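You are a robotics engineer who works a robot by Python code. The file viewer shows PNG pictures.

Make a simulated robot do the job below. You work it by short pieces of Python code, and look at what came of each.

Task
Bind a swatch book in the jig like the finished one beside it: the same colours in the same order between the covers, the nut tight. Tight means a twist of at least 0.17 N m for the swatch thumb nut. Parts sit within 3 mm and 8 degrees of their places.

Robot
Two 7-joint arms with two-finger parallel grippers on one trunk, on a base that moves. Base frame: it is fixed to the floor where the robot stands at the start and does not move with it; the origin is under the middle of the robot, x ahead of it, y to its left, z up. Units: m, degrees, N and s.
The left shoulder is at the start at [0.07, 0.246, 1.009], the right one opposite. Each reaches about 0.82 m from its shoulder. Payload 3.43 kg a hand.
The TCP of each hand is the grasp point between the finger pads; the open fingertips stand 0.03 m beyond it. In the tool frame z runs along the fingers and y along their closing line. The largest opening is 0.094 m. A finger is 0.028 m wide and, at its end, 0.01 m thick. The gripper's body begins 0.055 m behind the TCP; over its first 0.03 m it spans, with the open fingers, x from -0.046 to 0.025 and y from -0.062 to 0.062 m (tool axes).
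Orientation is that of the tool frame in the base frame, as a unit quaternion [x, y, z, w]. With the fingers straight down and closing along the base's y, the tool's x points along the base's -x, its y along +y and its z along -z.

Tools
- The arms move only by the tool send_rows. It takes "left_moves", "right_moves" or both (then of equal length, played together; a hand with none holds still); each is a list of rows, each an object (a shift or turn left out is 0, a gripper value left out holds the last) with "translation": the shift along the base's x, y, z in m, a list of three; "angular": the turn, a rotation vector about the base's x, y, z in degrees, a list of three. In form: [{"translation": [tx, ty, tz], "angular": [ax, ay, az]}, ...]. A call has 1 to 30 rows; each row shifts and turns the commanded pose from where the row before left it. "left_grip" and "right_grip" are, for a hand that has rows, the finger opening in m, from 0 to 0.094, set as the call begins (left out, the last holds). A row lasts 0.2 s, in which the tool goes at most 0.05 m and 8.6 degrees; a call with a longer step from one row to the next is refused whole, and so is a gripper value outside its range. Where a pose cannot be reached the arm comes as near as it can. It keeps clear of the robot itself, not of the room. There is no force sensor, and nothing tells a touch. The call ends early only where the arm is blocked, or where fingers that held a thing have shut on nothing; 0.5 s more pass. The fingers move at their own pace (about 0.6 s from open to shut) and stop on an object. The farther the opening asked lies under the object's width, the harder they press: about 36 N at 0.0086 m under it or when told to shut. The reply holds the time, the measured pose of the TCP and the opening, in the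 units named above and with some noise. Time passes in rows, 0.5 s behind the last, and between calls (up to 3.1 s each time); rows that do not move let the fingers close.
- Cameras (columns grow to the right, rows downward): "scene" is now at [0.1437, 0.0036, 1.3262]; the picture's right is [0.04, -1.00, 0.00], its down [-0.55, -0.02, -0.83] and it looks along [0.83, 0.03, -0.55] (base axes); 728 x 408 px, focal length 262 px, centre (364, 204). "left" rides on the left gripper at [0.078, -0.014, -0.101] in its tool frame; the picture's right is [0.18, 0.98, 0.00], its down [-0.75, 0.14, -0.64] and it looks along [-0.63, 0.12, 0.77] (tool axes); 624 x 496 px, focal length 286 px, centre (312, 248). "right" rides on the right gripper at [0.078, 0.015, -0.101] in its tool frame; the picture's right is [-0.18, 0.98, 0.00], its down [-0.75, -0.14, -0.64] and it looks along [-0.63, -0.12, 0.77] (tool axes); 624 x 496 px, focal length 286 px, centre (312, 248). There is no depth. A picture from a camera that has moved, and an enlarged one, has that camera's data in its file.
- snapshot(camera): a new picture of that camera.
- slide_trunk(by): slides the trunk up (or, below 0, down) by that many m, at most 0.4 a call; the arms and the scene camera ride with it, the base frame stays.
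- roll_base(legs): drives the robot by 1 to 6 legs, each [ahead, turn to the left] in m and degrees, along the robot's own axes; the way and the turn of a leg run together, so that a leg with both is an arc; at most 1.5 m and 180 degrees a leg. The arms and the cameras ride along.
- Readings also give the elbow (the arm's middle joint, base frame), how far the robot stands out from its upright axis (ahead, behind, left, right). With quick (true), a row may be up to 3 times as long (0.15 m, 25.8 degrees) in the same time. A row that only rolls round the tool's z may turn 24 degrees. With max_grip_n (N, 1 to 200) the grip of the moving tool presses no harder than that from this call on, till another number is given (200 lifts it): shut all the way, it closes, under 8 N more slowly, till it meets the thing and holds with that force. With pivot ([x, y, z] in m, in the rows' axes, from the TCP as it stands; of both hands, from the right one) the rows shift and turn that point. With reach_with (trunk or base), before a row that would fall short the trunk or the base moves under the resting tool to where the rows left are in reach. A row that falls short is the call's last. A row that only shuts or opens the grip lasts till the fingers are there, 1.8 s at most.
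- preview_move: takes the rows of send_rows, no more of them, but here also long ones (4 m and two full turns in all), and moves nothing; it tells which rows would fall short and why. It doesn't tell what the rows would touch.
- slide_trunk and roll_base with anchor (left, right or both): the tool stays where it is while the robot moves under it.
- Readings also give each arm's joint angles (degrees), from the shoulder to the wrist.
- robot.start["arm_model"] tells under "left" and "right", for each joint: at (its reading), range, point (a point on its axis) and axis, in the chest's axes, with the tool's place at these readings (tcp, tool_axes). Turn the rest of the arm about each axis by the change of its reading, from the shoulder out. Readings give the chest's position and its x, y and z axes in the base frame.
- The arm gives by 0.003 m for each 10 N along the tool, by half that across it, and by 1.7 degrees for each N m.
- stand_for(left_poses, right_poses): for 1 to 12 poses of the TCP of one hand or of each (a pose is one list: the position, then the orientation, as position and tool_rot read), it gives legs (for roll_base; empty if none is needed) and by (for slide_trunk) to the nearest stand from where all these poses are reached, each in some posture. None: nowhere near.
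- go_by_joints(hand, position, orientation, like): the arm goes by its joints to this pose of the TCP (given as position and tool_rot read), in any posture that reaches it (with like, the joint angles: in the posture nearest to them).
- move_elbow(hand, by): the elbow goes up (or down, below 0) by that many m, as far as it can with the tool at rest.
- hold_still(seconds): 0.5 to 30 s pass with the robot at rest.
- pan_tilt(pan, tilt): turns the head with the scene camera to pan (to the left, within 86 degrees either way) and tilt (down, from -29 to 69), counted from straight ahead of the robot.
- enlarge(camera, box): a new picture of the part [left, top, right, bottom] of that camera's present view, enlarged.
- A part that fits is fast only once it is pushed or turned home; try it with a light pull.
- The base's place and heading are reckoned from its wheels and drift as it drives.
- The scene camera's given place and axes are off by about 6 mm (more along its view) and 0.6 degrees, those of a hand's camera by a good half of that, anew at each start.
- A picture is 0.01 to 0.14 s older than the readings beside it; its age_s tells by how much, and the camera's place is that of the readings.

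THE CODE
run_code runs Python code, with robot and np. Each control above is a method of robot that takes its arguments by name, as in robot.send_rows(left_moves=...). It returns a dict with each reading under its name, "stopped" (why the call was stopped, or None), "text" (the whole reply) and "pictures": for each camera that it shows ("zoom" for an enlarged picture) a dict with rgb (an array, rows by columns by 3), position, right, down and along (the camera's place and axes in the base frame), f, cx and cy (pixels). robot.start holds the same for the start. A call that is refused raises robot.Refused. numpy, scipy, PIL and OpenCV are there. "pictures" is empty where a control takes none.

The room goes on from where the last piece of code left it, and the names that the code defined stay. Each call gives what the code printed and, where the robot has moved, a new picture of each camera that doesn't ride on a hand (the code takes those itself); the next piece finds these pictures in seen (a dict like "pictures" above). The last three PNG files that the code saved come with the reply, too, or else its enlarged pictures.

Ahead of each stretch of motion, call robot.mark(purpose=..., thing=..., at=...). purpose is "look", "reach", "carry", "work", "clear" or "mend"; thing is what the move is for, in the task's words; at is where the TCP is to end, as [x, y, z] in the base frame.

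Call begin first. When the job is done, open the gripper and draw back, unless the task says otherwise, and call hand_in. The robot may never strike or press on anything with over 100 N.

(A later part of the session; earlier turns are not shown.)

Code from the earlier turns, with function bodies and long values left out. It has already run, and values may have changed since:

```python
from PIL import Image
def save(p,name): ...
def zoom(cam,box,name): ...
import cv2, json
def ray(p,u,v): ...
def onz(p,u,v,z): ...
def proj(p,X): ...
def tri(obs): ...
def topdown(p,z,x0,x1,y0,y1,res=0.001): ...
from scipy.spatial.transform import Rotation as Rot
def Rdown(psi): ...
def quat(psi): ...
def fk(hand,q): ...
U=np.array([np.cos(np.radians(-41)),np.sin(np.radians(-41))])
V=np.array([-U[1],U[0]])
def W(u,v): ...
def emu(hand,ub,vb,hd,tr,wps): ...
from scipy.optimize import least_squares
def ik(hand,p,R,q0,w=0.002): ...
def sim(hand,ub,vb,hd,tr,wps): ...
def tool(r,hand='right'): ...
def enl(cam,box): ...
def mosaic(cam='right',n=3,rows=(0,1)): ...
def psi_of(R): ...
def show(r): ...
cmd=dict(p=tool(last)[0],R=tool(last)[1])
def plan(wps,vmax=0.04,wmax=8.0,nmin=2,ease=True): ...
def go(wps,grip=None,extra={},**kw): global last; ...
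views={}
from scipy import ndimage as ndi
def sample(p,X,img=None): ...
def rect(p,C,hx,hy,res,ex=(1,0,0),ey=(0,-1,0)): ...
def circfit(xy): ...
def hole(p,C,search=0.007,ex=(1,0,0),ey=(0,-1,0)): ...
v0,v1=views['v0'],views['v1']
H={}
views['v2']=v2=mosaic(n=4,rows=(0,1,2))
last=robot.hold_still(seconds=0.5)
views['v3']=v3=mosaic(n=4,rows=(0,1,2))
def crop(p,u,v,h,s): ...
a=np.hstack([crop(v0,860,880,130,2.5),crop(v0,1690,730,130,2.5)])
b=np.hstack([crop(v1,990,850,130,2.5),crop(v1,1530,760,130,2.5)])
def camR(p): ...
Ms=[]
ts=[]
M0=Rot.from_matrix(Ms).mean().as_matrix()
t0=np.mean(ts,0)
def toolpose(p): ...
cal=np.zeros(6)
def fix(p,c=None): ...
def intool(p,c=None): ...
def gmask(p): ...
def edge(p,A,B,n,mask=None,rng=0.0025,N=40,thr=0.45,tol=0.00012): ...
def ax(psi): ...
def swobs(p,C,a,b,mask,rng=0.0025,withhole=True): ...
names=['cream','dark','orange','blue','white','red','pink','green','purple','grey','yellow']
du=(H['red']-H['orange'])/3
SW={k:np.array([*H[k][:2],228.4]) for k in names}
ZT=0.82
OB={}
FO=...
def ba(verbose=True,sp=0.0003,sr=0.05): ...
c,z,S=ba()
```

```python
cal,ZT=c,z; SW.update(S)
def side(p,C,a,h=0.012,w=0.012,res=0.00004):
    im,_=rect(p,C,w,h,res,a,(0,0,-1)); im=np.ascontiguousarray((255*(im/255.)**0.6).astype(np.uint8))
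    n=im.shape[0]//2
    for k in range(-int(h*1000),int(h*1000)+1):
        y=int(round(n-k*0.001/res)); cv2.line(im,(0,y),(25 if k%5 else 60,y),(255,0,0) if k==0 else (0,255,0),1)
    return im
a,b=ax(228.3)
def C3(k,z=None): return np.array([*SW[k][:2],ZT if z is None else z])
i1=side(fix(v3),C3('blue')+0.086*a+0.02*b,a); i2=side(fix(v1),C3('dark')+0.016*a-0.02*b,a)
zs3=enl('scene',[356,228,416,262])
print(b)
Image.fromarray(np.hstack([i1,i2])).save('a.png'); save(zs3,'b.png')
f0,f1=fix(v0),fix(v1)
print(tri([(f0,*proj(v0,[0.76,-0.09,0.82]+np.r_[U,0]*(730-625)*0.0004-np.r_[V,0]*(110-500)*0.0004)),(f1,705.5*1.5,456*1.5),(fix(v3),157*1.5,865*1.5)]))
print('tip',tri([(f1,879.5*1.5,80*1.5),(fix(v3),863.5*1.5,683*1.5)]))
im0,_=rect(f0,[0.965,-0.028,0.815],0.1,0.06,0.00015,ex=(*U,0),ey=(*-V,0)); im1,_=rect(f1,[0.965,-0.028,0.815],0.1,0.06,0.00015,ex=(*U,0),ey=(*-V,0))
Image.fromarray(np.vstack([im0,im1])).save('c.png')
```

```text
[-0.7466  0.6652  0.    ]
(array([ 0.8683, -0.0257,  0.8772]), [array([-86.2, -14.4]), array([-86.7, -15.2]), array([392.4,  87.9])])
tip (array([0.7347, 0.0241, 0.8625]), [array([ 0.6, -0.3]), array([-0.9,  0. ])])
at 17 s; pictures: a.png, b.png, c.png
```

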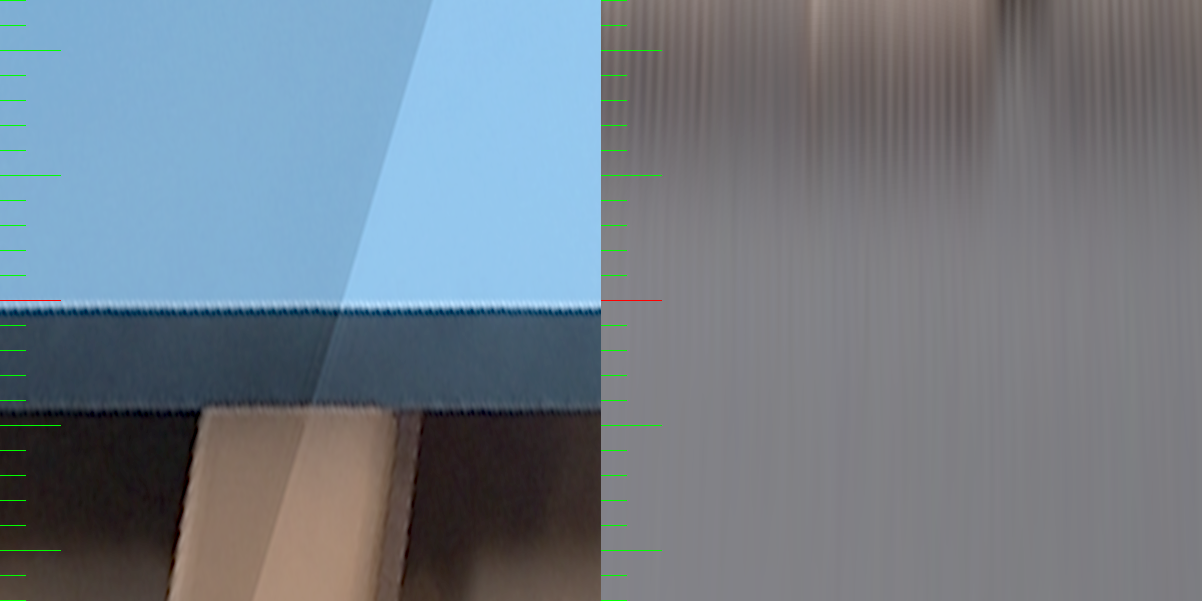

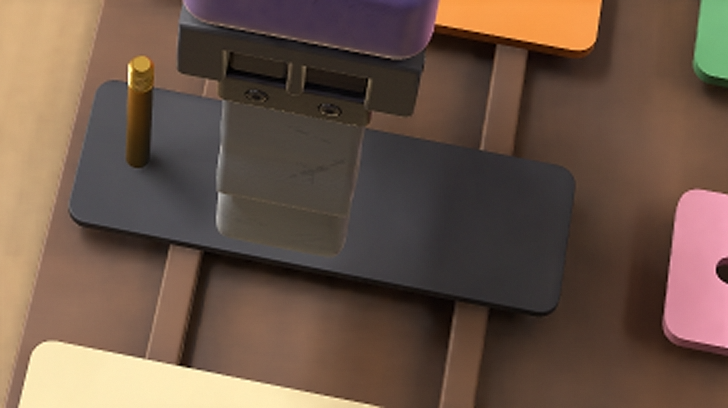

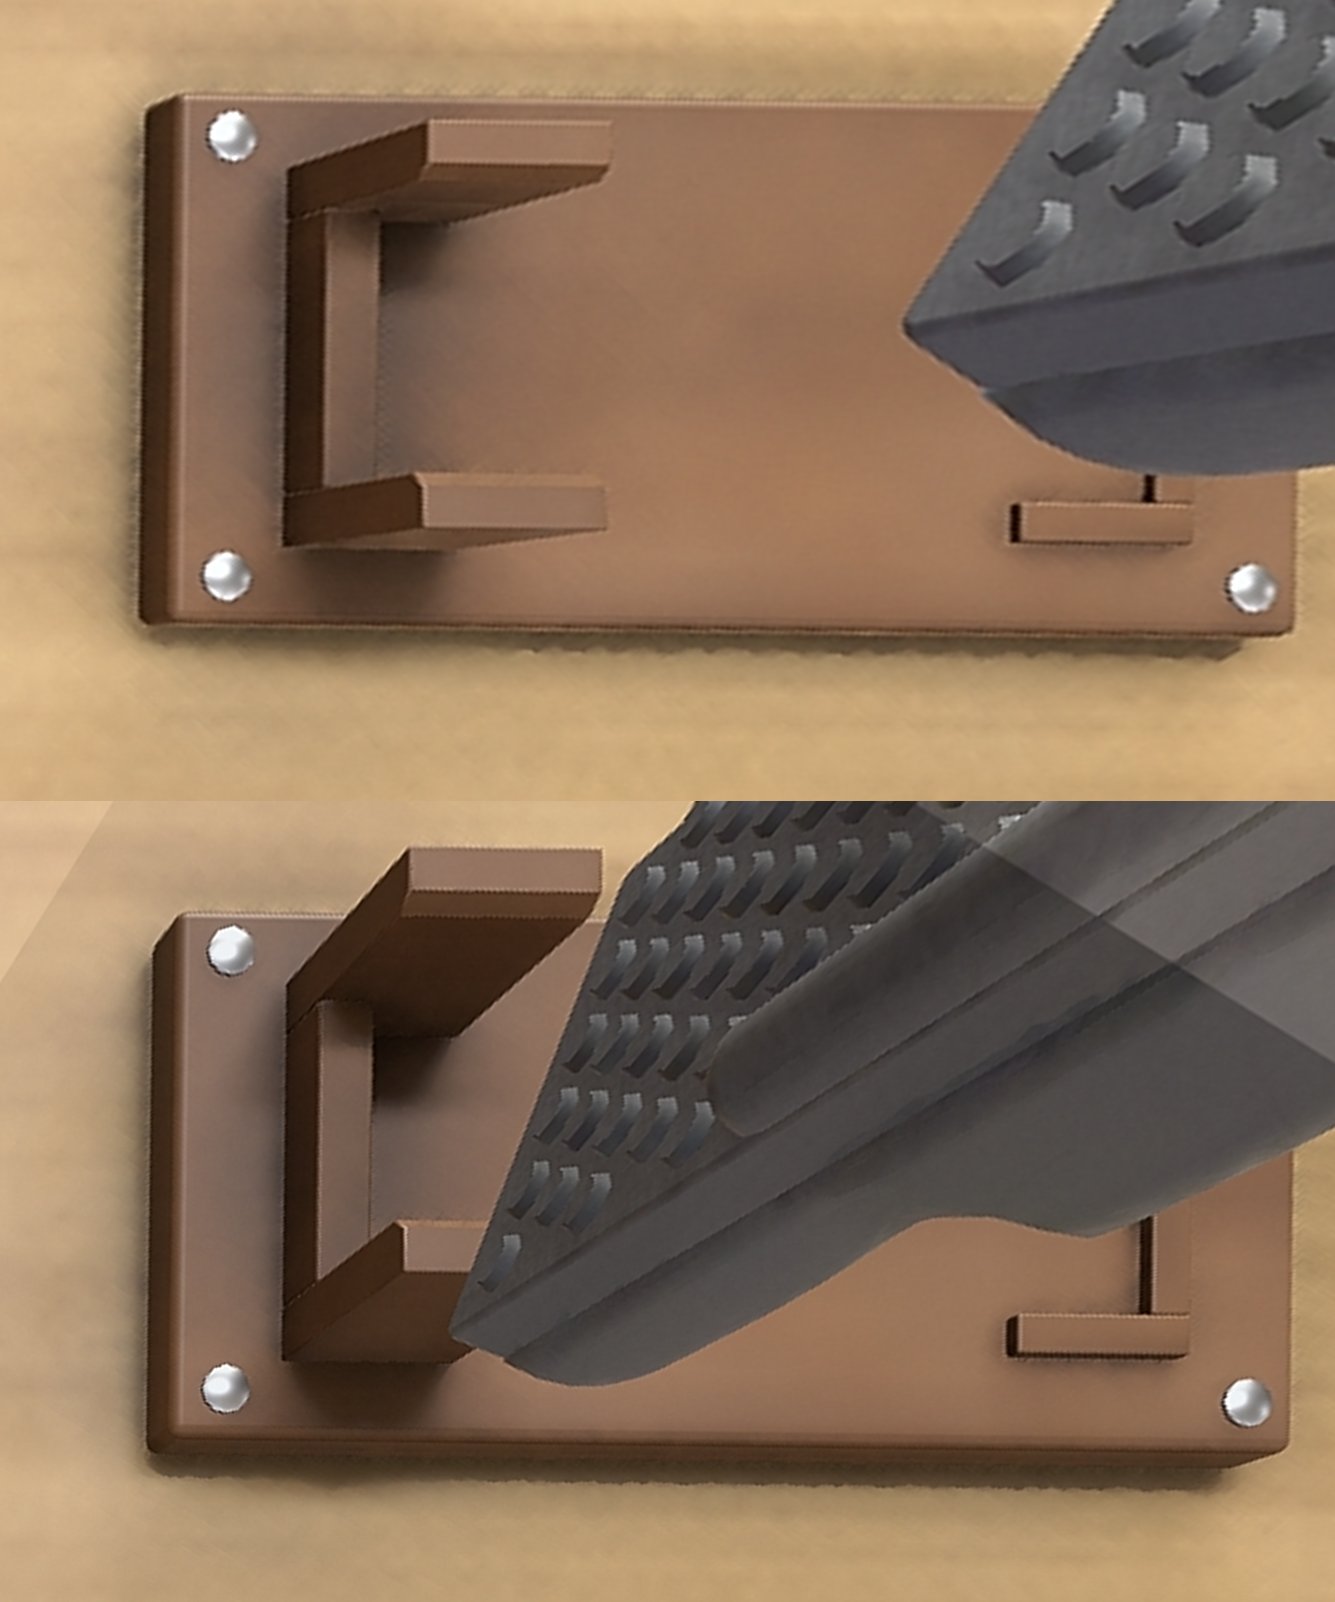

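```python
def snap():
    p=robot.snapshot(camera='right')['pictures']['right']; p['read']={k:v for k,v in last.items() if k!='pictures'}; return p
def meas(): return toolpose(snap())
LOG=[]
def go(wps,grip=None,extra={},settle=0,**kw):
    global last
    rows=plan(wps,**kw)+[{'translation':[0,0,0]}]*settle; assert len(rows)<=30,len(rows)
    pv=robot.preview_move(right_moves=rows)['text']
    if 'every row' not in pv: raise Exception(pv)
    a=dict(right_moves=rows,**extra)
    if grip is not None: a['right_grip']=grip
    last=robot.send_rows(**a); cmd['p']=np.array(wps[-1][0],float); cmd['R']=wps[-1][1]
    report(len(rows)); return last
def report(n=0):
    p,R=meas(); p2,R2=tool(last); r=last
    LOG.append(dict(cp=cmd['p'].copy(),cR=cmd['R'].copy(),p=p,R=R,p2=p2,R2=R2,q=r['right_joint angles'],chest=r['chest position'],t=r['time_s']))
    print('t',r['time_s'],'rows',n,'p',p,'psi %.2f'%psi_of(R),'w',r['right_gripper_width'],'q',r['right_joint angles'],'el',r['right_elbow'],'cz',r['chest position'][2],'stop',r['stopped'])
    print('   meas-cmd mm',np.round((p-cmd['p'])*1000,1),'deg',np.round(np.degrees(Rot.from_matrix(R@cmd['R'].T).as_rotvec()),2),' reading-meas',np.round((p2-p)*1000,1),np.round(np.degrees(Rot.from_matrix(R2@R.T).as_rotvec()),2))
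def goc(wps,**kw):
    p,R=meas(); dp=cmd['p']-p; dR=cmd['R']@R.T
    return go([(np.asarray(w[0])+dp,dR@w[1],*w[2:]) for w in wps],**kw)
GX=0.039
a,b=ax(SW['dark'][2]); G=C3('dark',ZT+0.0255)+GX*a; print(G)
robot.mark(purpose='reach',thing='back cover with the post',at=G.tolist())
goc([(G,Rdown(SW['dark'][2]))],vmax=0.015,settle=1)
views['v4']=v4=mosaic(n=4,rows=(0,1,2))
Image.fromarray(v4['rgb'][:1300]).resize((1664,867)).save('a.png')
save(enl('scene',[350,212,430,257]),'b.png')
def addview(vn,ks):
    v=views[vn]; m=gmask(v); f=fix(v)
    for k in ks:
        o=swobs(f,C3(k),*ax(SW[k][2]),m,0.0025,k!='dark')
        if o: OB[(vn,k)]=o; print(vn,k,''.join(x[0] for x in o),end='; ')
    print()
for k in [k for k in OB if k[1]=='dark']: del OB[k]
addview('v4',['cream','orange','blue','white'])
c,z,S=ba()
```

```text
[ 0.7085 -0.0049  0.842 ]
t 18.8 rows 5 p [ 0.708  -0.0034  0.8457] psi 228.73 w 0.0579 q [121.9, 85.0, 18.2, 129.0, -96.8, -68.5, 35.2] el [0.5667, -0.2465, 1.2216] cz 1.2284 stop None
   meas-cmd mm [0.2 0.  1.3] deg [-0.11  0.37  0.1 ]  reading-meas [0.6 0.2 0.3] [-0.   -0.01 -0.06]
v4 cream ++--; v4 orange ++--tt; v4 blue ++--hho; v4 white ++hho; 
cal mm [-1.6382 -0.7502  1.3928] deg [0.3435 0.0692 0.1072] sd [0.5388 0.2206 1.1269] [0.0379 0.0469 0.0998]
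z,hw,eh,et,fx,fy,fz [817.3401  20.1054  14.0998 106.2225  13.695    1.4876  29.9593] [1.1274 0.0254 0.0283 0.1101 0.1345 0.2917 0.6932]
rms 0.3696676797325758 []
v0 [-0.0138  0.044  -0.1108] [ 0.0018  0.0845 -0.0004]
v1 [-0.0478  0.2138  0.1307] [0.0522 0.0018 0.0775]
v3 [-0.1821 -0.0452  0.1039] [ 0.     -0.0076 -0.008 ]
v4 [ 0.3132 -0.2118 -0.1232] [-0.0155 -0.0469 -0.0857]
at 19 s; pictures: scene, a.png, b.png
```

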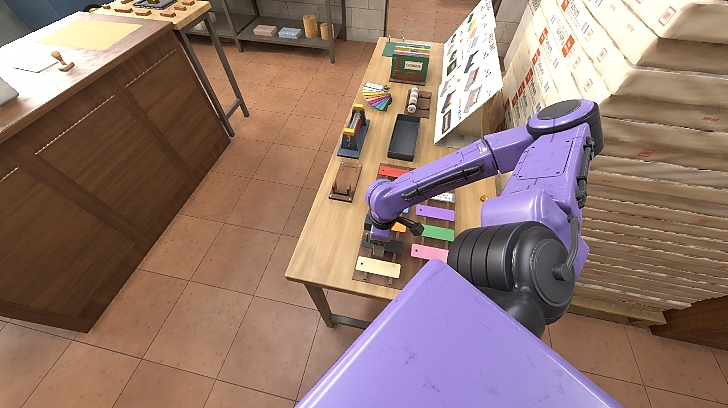

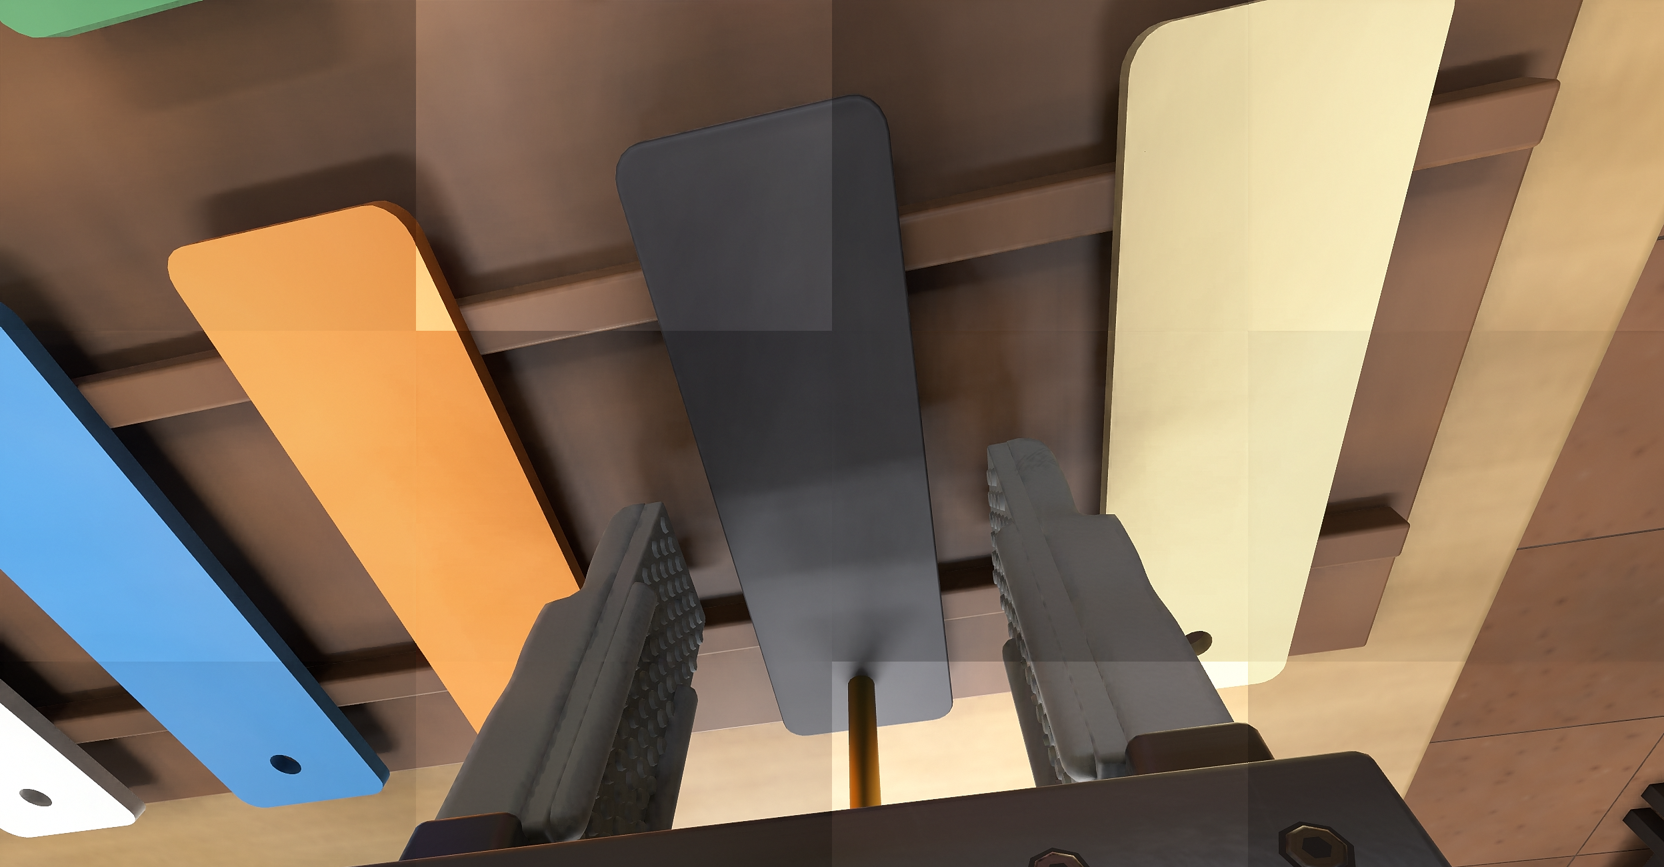

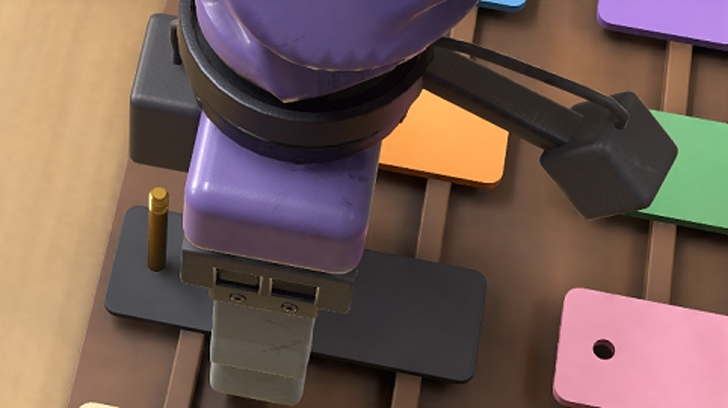

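```python
cal,ZT=c,z; SW.update(S)
def darkobs(p,C,a,b,mask,rng=0.002):
    out=[]
    E={'+':(C-0.005*a+0.02*b,C+0.097*a+0.02*b,b),'-':(C-0.005*a-0.02*b,C+0.097*a-0.02*b,-b),'h':(C-0.014*a-0.012*b,C-0.014*a+0.012*b,-a),'t':(C+0.106*a-0.012*b,C+0.106*a+0.012*b,a)}
    for k,(A,B,n) in E.items():
        e=edge(p,A,B,n,mask,rng,thr=0.97)
        if e is not None: out+= [(k,proj(p,x)) for x in e]
    return out
def inhand(p,C=(-GX,0,0.0255),dark=False,rng=0.003,tiltsd=0.5,zprior=None,quiet=False):
    q=intool(p); m=gmask(p); x=np.r_[C,0,0,0]; e=-0.00005 if dark else 0.00005
    for it in range(2):
        R=Rot.from_rotvec(x[3:]).as_matrix()
        o=(darkobs if dark else swobs)(q,x[:3],R[:,0],R[:,1],m,rng if it==0 else 0.0015)
        def f(x):
            R=Rot.from_rotvec(x[3:]).as_matrix(); res=[]
            for t,uv in o:
                oo,d=ray(q,*uv); d=R.T@(oo+d*((x[:3]-oo)@R[:,2])/(d@R[:,2])-x[:3])
                res+={'+':[d[1]-0.02-e],'-':[-d[1]-0.02-e],'h':[-d[0]-0.014-e],'t':[d[0]-0.106-e],'o':[2*d[0],2*d[1]]}[t]
            return np.r_[np.array(res)/0.00005,np.degrees(x[3:5])/tiltsd,(x[2]-C[2])/(zprior or 0.01)]
        s=least_squares(f,x,loss='soft_l1',x_scale='jac'); x=s.x
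    if not quiet: print('in hand mm',np.round(x[:3]*1000,2),'deg',np.round(np.degrees(x[3:]),2),''.join(t for t,_ in o),'res',np.round(s.fun[:-3]*0.05,2))
    return x[:3],Rot.from_rotvec(x[3:]).as_matrix()
h,Rh=inhand(v4,(-0.0385,0.001,0.028),dark=True)
p,R=meas(); Cw=p+R@h; ps=psi_of(R@Rh); print(Cw,ps)
G=np.r_[Cw[:2],ZT+0.025]+GX*ax(ps)[0]
goc([(G,Rdown(ps))],nmin=1,settle=1)
v=mosaic(n=4,rows=(0,1,2)); h,Rh=inhand(v,dark=True)
```

```text
in hand mm [-38.07  -1.05  29.43] deg [-0.16 -0.56  0.24] ++--hhtt res [ 0.17 -0.02  0.05 -0.01 -0.01  0.    0.06 -0.19]
[0.7338 0.0245 0.8162] 228.48941369586316
t 19.4 rows 2 p [ 0.7095 -0.0054  0.8427] psi 228.54 w 0.0579 q [121.6, 85.5, 17.9, 129.0, -98.3, -67.7, 35.1] el [0.5628, -0.247, 1.2217] cz 1.2284 stop None
   meas-cmd mm [ 1.7 -0.7  1.7] deg [ 0.01 -0.06  0.15]  reading-meas [-0.6  0.7  0.3] [ 0.02 -0.15  0.13]
in hand mm [-38.61  -0.15  27.11] deg [-0.42 -0.07  0.18] ++--hhtt res [ 0.17 -0.02  0.05 -0.   -0.02  0.01  0.06 -0.19]
at 19 s; pictures: scene, 171_zoom.png, 172_zoom.png, 173_zoom.png
```

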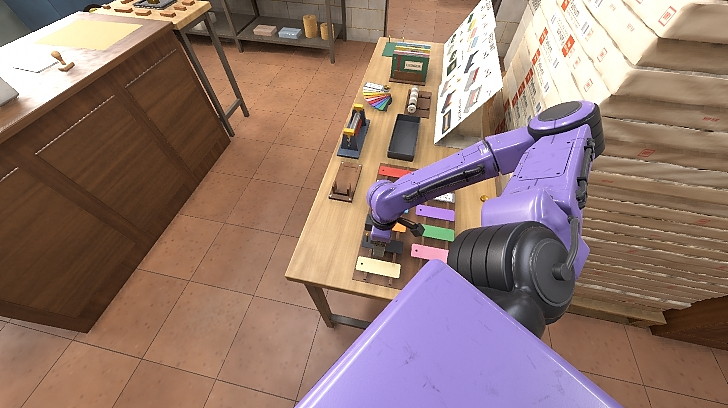

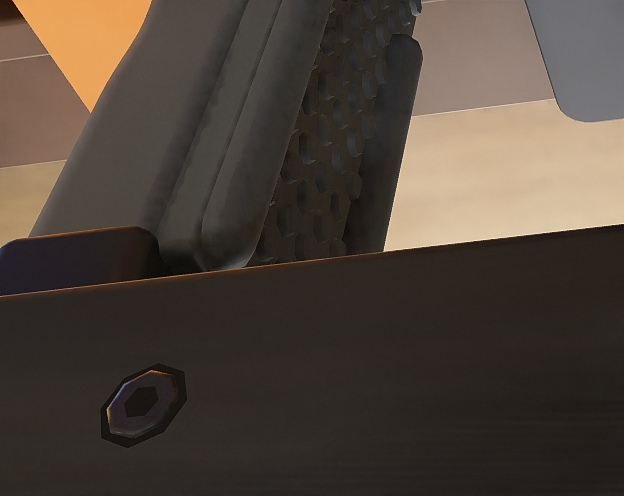

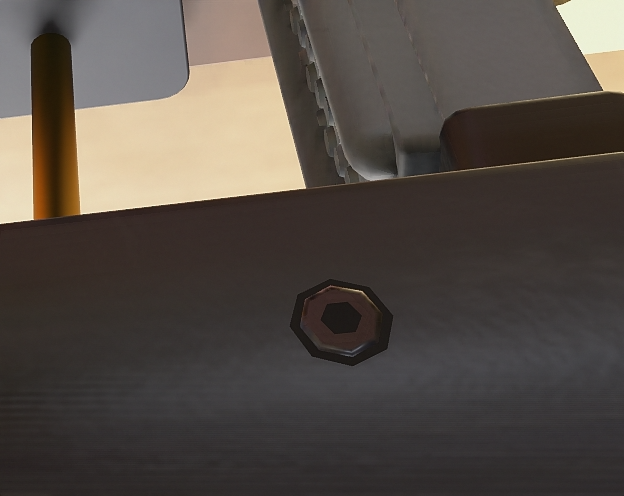

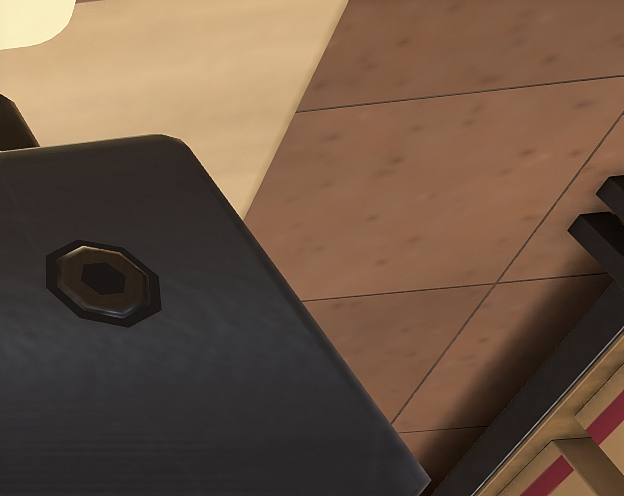

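```python
go([(cmd['p']+[0,0,-0.001],cmd['R'])],nmin=1,settle=2,grip=0.0,extra=dict(max_grip_n=25))
views['v5']=v5=mosaic(n=4,rows=(0,1,2)); h,Rh=inhand(v5,dark=True)
Image.fromarray(np.hstack([crop(v5,1060,850,130,2.5),crop(v5,1460,760,130,2.5)])).save('a.png')
def small(v,name='b.png'): Image.fromarray(v['rgb'][:1260,600:1900]).resize((780,756),Image.LANCZOS).save(name)
small(v5)
```

```text
t 20.5 rows 3 p [ 0.7077 -0.0064  0.8405] psi 228.24 w 0.0388 q [121.3, 85.2, 17.8, 128.8, -98.9, -67.0, 35.6] el [0.568, -0.2435, 1.221] cz 1.2284 stop None
   meas-cmd mm [-0.2 -1.7  0.4] deg [-0.01 -0.1  -0.16]  reading-meas [-0.7  1.9 -0.9] [-0.02  0.   -0.08]
in hand mm [-39.9    0.01  24.82] deg [-0.12  0.42  0.06] ++--tt res [ 0.   -0.   -0.01  0.01  0.04 -0.04]
at 20 s; pictures: scene, a.png, b.png
```

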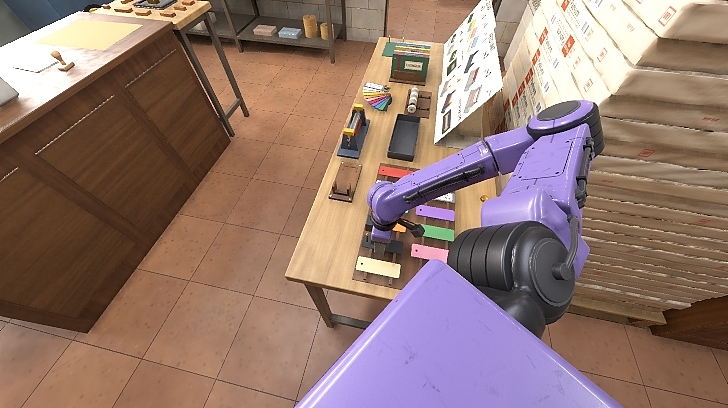

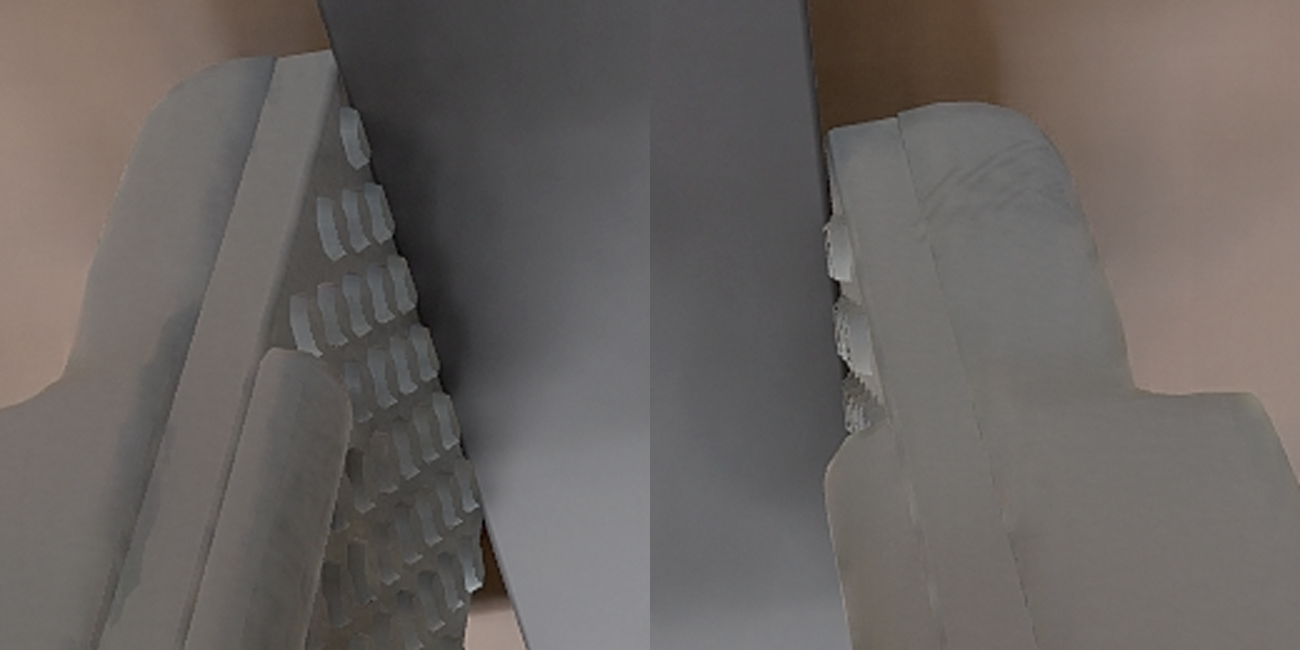

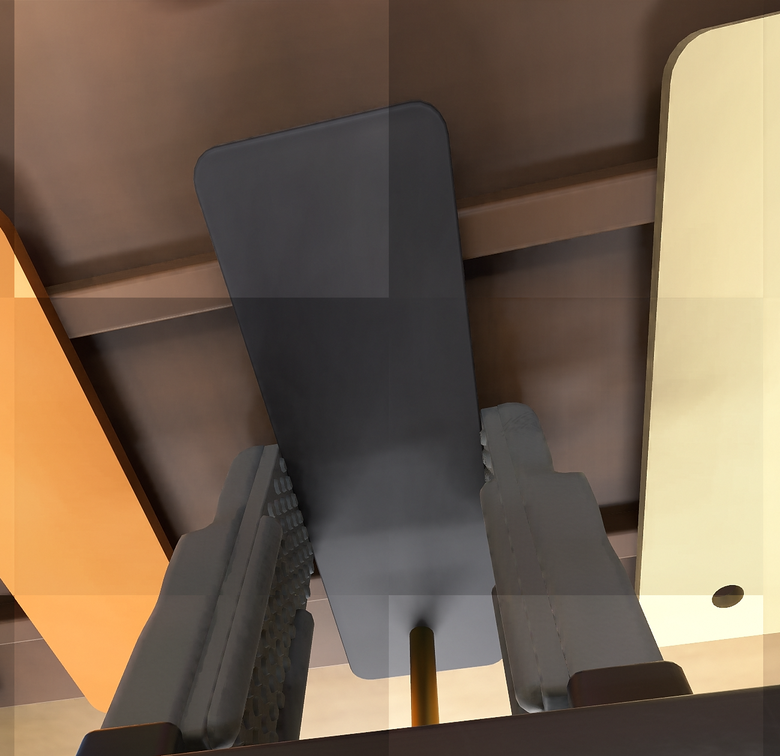

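```python
for L in LOG:
    pf,Rf,_=fk('right',L['q']); Rc=Rot.from_euler('z',15.3,degrees=True).as_matrix(); print((np.array(L['chest'])+Rc@pf-L['cp'])*1000,(L['p']-L['cp'])*1000,(L['p2']-L['cp'])*1000)
U3,V3=np.r_[U,0],np.r_[V,0]
def jp(f,x,y): return proj(f,np.array([0.965,-0.028,0.815])+U3*(x-667)*0.00015-V3*(y-400)*0.00015)
g0,g1=fix(v0),fix(v1)
JP=dict(sNL=((232,135),(230,950)),sNR=((227,575),(225,1388)),sFR=((1251,587),(1248,1402)),cLo=((288,171),(287,986)),cRo=((284,546),(283,1360)),cLi=((287,219),(286,1036)),cRi=((285,493),(284,1309)),
 topLo=((429,120),(412,848)),topLfo=((612,122),(602,850)),topRo=((424,527),(403,1270)),stopL=((326,210),(319,1004)),stopR=((322,487),(316,1280)),fRi=((1021,503),(1017,1314)),fRo=((1020,541),(1017,1353)),fRfo=((1192,544),(1189,1356)),fcorner=((1155,504),(1153,1314)),fRob=((1010,542),(1006,1357)))
JX={}
for k,(A,B) in JP.items():
    X,res=tri([(g0,*jp(f0,*A)),(g1,*jp(f1,B[0],B[1]-801))]); JX[k]=X; print(k,X,res)
d=onz(g1,*jp(f1,1248,601),0.812)-onz(g1,*jp(f1,225,587),0.812); print(np.degrees(np.arctan2(d[1],d[0])),np.linalg.norm(d))
d=onz(g0,*jp(f0,1251,587),0.812)-onz(g0,*jp(f0,227,575),0.812); print(np.degrees(np.arctan2(d[1],d[0])),np.linalg.norm(d))
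print(tri([(g0,*jp(f0,1251,587)),(g1,*jp(f1,1248,601)),(fix(v2),157*1.5,865*1.5)]))
```

```text
[-0.3225 -1.2089  0.9866] [0.1661 0.0187 1.2942] [0.7389 0.2064 1.5555]
[-0.799  -0.9436  1.4604] [ 1.7168 -0.6962  1.6717] [1.0976 0.038  1.9541]
[-0.0937 -1.3608  0.6731] [-0.1509 -1.6591  0.4098] [-0.8024  0.238  -0.4459]
sNL [0.9435 0.0434 0.8107] [array([ 0.3, -0.7]), array([-0.7,  1. ])]
sNR [ 0.8993 -0.0064  0.8106] [array([ 0.3, -0.9]), array([-0.7,  1.2])]
sFR [ 1.0174 -0.1111  0.8077] [array([-0.,  0.]), array([ 0., -0.])]
cLo [0.9466 0.0336 0.8103] [array([ 0.3, -0.6]), array([-0.6,  0.8])]
cRo [ 0.9091 -0.009   0.8097] [array([ 0.2, -0.7]), array([-0.6,  1. ])]
cLi [0.9422 0.028  0.8093] [array([ 0.3, -0.7]), array([-0.6,  0.9])]
cRi [ 0.9149 -0.0033  0.8088] [array([ 0.3, -0.8]), array([-0.7,  1.1])]
topLo [0.9476 0.0338 0.8482] [array([ 0.2, -0.4]), array([-0.4,  0.5])]
topLfo [0.9669 0.0166 0.8482] [array([ 0.3, -0.4]), array([-0.5,  0.5])]
topRo [ 0.9084 -0.0087  0.8498] [array([ 0.3, -0.8]), array([-0.8,  1.1])]
stopL [0.9419 0.0277 0.8208] [array([ 0.3, -0.6]), array([-0.6,  0.8])]
stopR [ 0.9139 -0.0027  0.822 ] [array([ 0.2, -0.5]), array([-0.4,  0.6])]
fRi [ 0.9974 -0.0771  0.8106] [array([ 0.3, -0.3]), array([-0.5,  0.4])]
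fRo [ 0.9941 -0.0817  0.8098] [array([ 0.2, -0.2]), array([-0.4,  0.2])]
fRfo [ 1.0135 -0.0993  0.8098] [array([ 0.1, -0.1]), array([-0.2,  0.1])]
fcorner [ 1.0124 -0.0904  0.8112] [array([ 0.1, -0.1]), array([-0.2,  0.1])]
fRob [ 0.9939 -0.0816  0.8079] [array([ 0.2, -0.2]), array([-0.4,  0.3])]
-41.80482760674455 0.15522536319447916
-41.706583501601465 0.15472874980756046
(array([ 1.0132, -0.1084,  0.8135]), [array([-0.2, -0.9]), array([2. , 1.9]), array([-3. , -0.9])])
at 20 s; pictures: none, as the robot has not moved
```

```python
PJ=138.25; aj,bj=ax(PJ)
POST=np.array([1.0135,-0.0637,0.8105])
T=POST+GX*aj
robot.mark(purpose='carry',thing='back cover with the post',at=[T[0],T[1],0.841])
p0=cmd['p'].copy()
go([(p0+[0.002,0,0.02],cmd['R'],1.5),(np.r_[(p0+0.45*(T-p0))[:2],0.897],Rdown(188)),(np.r_[T[:2],0.890],Rdown(PJ))],settle=1)
views['j0']=j0=mosaic(n=4,rows=(0,1,2)); h,Rh=inhand(j0,dark=True)
Image.fromarray(j0['rgb'][:1300]).resize((1664,867)).save('a.png')
save(enl('scene',[296,150,406,212]),'b.png')
```

```text
t 23.8 rows 15 p [ 0.9837 -0.0384  0.8892] psi 138.31 w 0.0388 q [103.3, 46.3, 36.0, 65.1, -40.6, -65.4, 79.3] el [0.7058, -0.1121, 1.2543] cz 1.2283 stop None
   meas-cmd mm [-0.8 -0.7 -0.8] deg [ 0.14 -0.14  0.06]  reading-meas [ 0.6 -1.1  1.1] [-0.08 -0.01 -0.15]
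in hand mm [-39.96  -0.01  25.04] deg [0.06 0.71 0.12] ++--tt res [-0.11  0.11 -0.01  0.01 -0.02  0.02]
at 24 s; pictures: scene, a.png, b.png
```

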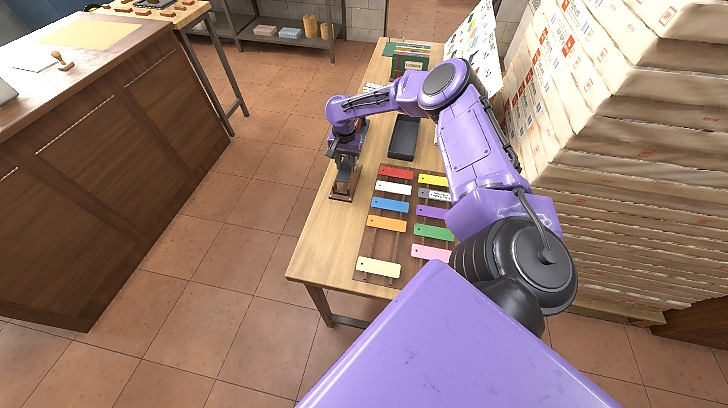

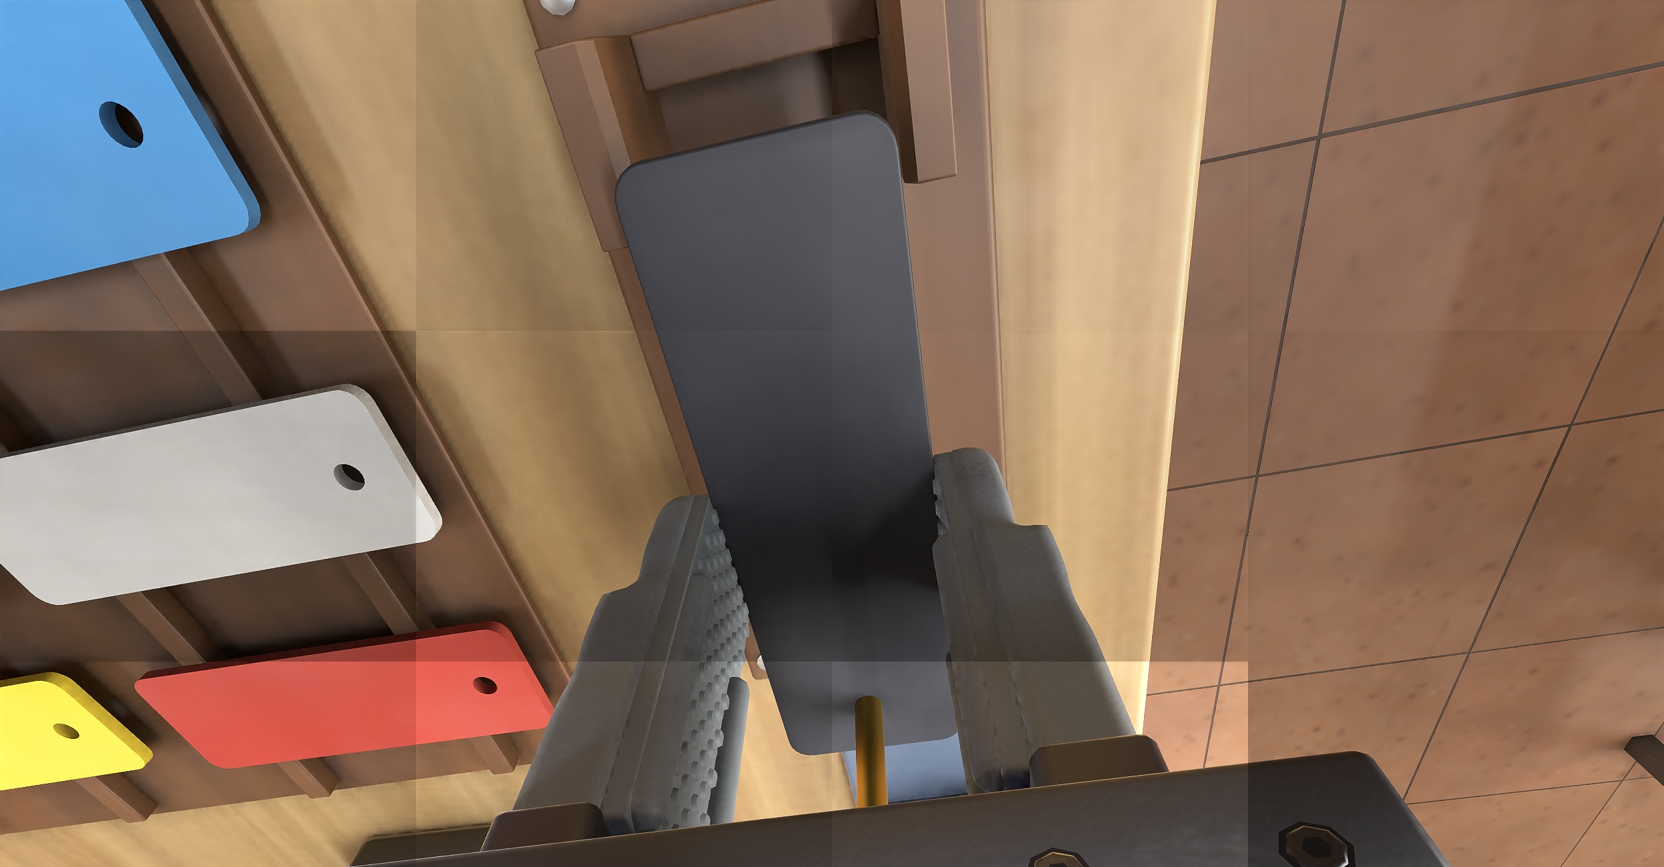

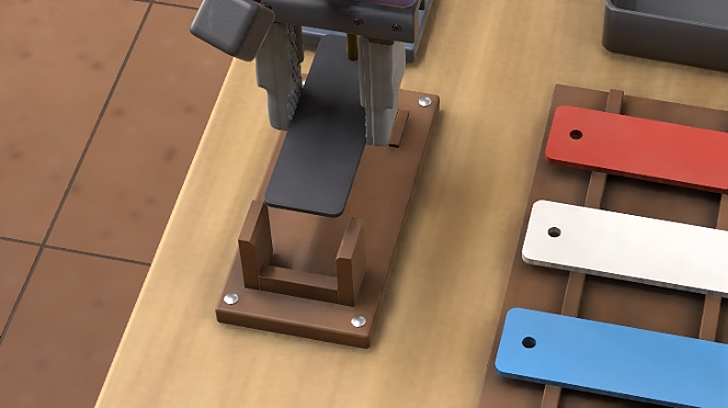

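```python
FO+=[(0.0388,1,-1,1063.6,739.6),(0.0388,1,1,1401.2,682.4)]
def perturb(q,D):
    q=dict(q); dR=Rot.from_rotvec(D[3:]).as_matrix()
    q.update(position=q['position']+D[:3],right=dR@q['right'],down=dR@q['down'],along=dR@q['along']); return q
CAM={}
def ba(verbose=True,sp=0.0007,sr=0.1):
    global cal,ZT
    vs=sorted({k[0] for k in OB}); ns=sorted({k[1] for k in OB})
    x0=np.r_[cal,ZT,0.02,0.014,0.106,0.013,0.0005,0.03,np.concatenate([SW[k] for k in ns]),np.zeros(6*len(vs))]
    def f(x,det=False):
        c=x[:6]; z,hw,eh,et,fx,fy,fz=x[6:13]; S=dict(zip(ns,x[13:13+3*len(ns)].reshape(-1,3))); D=dict(zip(vs,x[13+3*len(ns):].reshape(-1,6))); res=[]; lab=[]
        cams={vn:perturb(fix(views[vn],c),D[vn]) for vn in vs}
        for (vn,k),o in OB.items():
            a,b=ax(S[k][2]); C=np.array([*S[k][:2],z]); sg=0.00003+0.0001*(cams[vn]['position'][2]-z)
            for t,uv in o:
                d=onz(cams[vn],*uv,z)-C
                rr={'+':[d@b-hw],'-':[-d@b-hw],'h':[-d@a-eh],'t':[d@a-et],'o':[2*d@a,2*d@b]}[t]
                res+=[r/sg for r in rr]; lab+=[(vn,k,t)]*len(rr)
        q=intool(views['v0'],c)
        for w,sx,sy,u,v in FO: res+=list((proj(q,[sx*fx,sy*(w/2+fy),fz])-[u,v])/1.0); lab+=['f']*2
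        if det: CAM.update(cams); return np.array(res),lab
        res+=list(c[:3]/0.004)+list(c[3:]/0.007)+[(fz-0.03)/0.0005,((et+eh)-2*hw-0.08)/0.00005]
        for vn in vs: res+=list(D[vn][:3]/sp)+list(D[vn][3:]/np.radians(sr))
        return np.array(res)
    s=least_squares(f,x0,loss='soft_l1',x_scale='jac'); x=s.x; r,lab=f(x,True)
    sd=np.sqrt(np.diag(np.linalg.pinv(s.jac.T@s.jac)))
    if verbose:
        print('cal mm',x[:3]*1000,'deg',np.degrees(x[3:6]),'sd',sd[:3]*1000,np.degrees(sd[3:6])); print('z,hw,eh,et,fx,fy,fz',x[6:13]*1000,sd[6:13]*1000); print('rms',np.sqrt(np.mean(r**2)),[(l,round(v,1)) for l,v in zip(lab,r) if abs(v)>2.5])
        for vn,d in zip(vs,x[13+3*len(ns):].reshape(-1,6)): print(vn,d[:3]*1000,np.degrees(d[3:]))
    cal,ZT=x[:6],x[6]; SW.update(dict(zip(ns,x[13:13+3*len(ns)].reshape(-1,3))))
addview('j0',['blue','white','red','yellow']); addview('v5',['cream','orange','blue','white']); views['v4b']=v; addview('v4b',['cream','orange','blue','white'])
ba()
def truetool(q):
    R=camR(q)@(Rot.from_rotvec(cal[3:]).as_matrix()@M0).T
    return q['position']-R@(-M0@t0+cal[:3]),R
for vn,L in zip(['v4','v4b','v5','j0'],LOG):
    p,R=truetool(CAM[vn]); print(vn,p,'true-cmd',(p-L['cp'])*1000,np.degrees(Rot.from_matrix(R@L['cR'].T).as_rotvec()))
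J0=np.array([0.9283,0.0125,0.8105])
def jl(X): d=X-J0; return np.array([-d@aj,d@bj,d[2]])*1000
for k,uv in dict(topLfo=(956,175),topRo=(535,51),stopL=(879,37),stopR=(646,92)).items():
    A,B=JP[k]
    if k=='stopL': A,B=(380,211),(373,1005)
    if k=='stopR': A,B=(376,488),(370,1281)
    X,res=tri([(CAM['v0'],*jp(f0,*A)),(CAM['v1'],*jp(f1,B[0],B[1]-801)),(CAM['j0'],uv[0]*1.5,uv[1]*1.5)]); print(k,X,jl(X),res)
def jrect(q,z,s0=0.02,hs=0.03,ht=0.045,res=0.0001,g=0.7):
    im,_=rect(q,np.r_[(J0-s0*aj)[:2],z],ht,hs,res,bj,-aj); return np.ascontiguousarray((255*(im/255.)**g).astype(np.uint8))
Image.fromarray(np.vstack([jrect(CAM['j0'],0.8215,0.015,0.02),jrect(CAM['j0'],0.8505,0.015,0.02)])).save('a.png')
```

```text
j0 blue --hho; j0 white --hhtto; j0 red --tt; j0 yellow --hho; 
v5 cream ++--tt; v5 orange ++--tt; v5 blue ++--o; v5 white ++hho; 
v4b cream ++--; v4b orange ++--tt; v4b blue ++--hho; v4b white ++hho; 
cal mm [-1.8487 -0.7843  1.7766] deg [0.3666 0.08   0.0477] sd [0.3813 0.1909 0.7903] [0.0441 0.0462 0.0844]
z,hw,eh,et,fx,fy,fz [817.2517  20.0753  14.0685 106.0841  13.6681   1.3961  29.9733] [0.8505 0.0163 0.0138 0.0672 0.1035 0.1842 0.4981]
rms 1.508597314715715 [(('v0', 'white', 'h'), np.float64(3.1)), (('v0', 'white', 'h'), np.float64(2.7)), (('j0', 'white', 'o'), np.float64(8.1)), (('j0', 'yellow', 'o'), np.float64(21.0)), ('f', np.float64(3.3))]
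j0 [ 1.5058 -1.8646 -0.1729] [-0.0592  0.1578 -0.0922]
v0 [-0.1342 -0.083  -0.5569] [0.0212 0.0992 0.0254]
v1 [-0.219   0.0685  0.1553] [0.1124 0.0136 0.1132]
v3 [-0.1586 -0.0998  0.1527] [ 0.0286 -0.0028  0.0147]
v4 [ 0.3638 -0.2257 -0.0074] [ 0.0072 -0.0383 -0.0709]
v4b [-0.8738  0.5258  0.3257] [0.0398 0.0188 0.0761]
v5 [0.0848 0.9461 0.0149] [ 0.0062 -0.0245  0.0205]
v4 [ 0.7085 -0.0037  0.8458] true-cmd [ 0.6543 -0.2692  1.3331] [-0.0985  0.3282  0.0266]
v4b [ 0.7086 -0.0048  0.8431] true-cmd [ 0.7481 -0.0203  2.0098] [ 0.0474 -0.0381  0.2241]
v5 [ 0.7078 -0.0054  0.8405] true-cmd [-0.0407 -0.6803  0.4562] [ 0.0001 -0.1258 -0.1374]
j0 [ 0.9848 -0.0405  0.889 ] true-cmd [ 0.384  -2.7303 -1.0239] [ 0.0823  0.0217 -0.0323]
topLfo [0.9634 0.0179 0.8519] [22.642  27.4038 41.4177] [array([-0.4, -0.2]), array([-0.1, -0.1]), array([ 2.6, -1.5])]
topRo [ 0.9065 -0.0074  0.8519] [ -3.0152 -29.3805  41.4248] [array([0.3, 0.1]), array([-0.7, -0. ]), array([-0.3, -1.2])]
stopL [0.9448 0.0236 0.8243] [ 4.9486 19.2403 13.8164] [array([-0.1, -0.2]), array([-0.2,  0.1]), array([ 0.9, -0.8])]
stopR [ 0.9176 -0.0066  0.8249] [  4.7543 -21.3912  14.3747] [array([0.2, 0.3]), array([-0.1, -0.3]), array([-0.5, -0.1])]
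at 24 s; pictures: a.png
```

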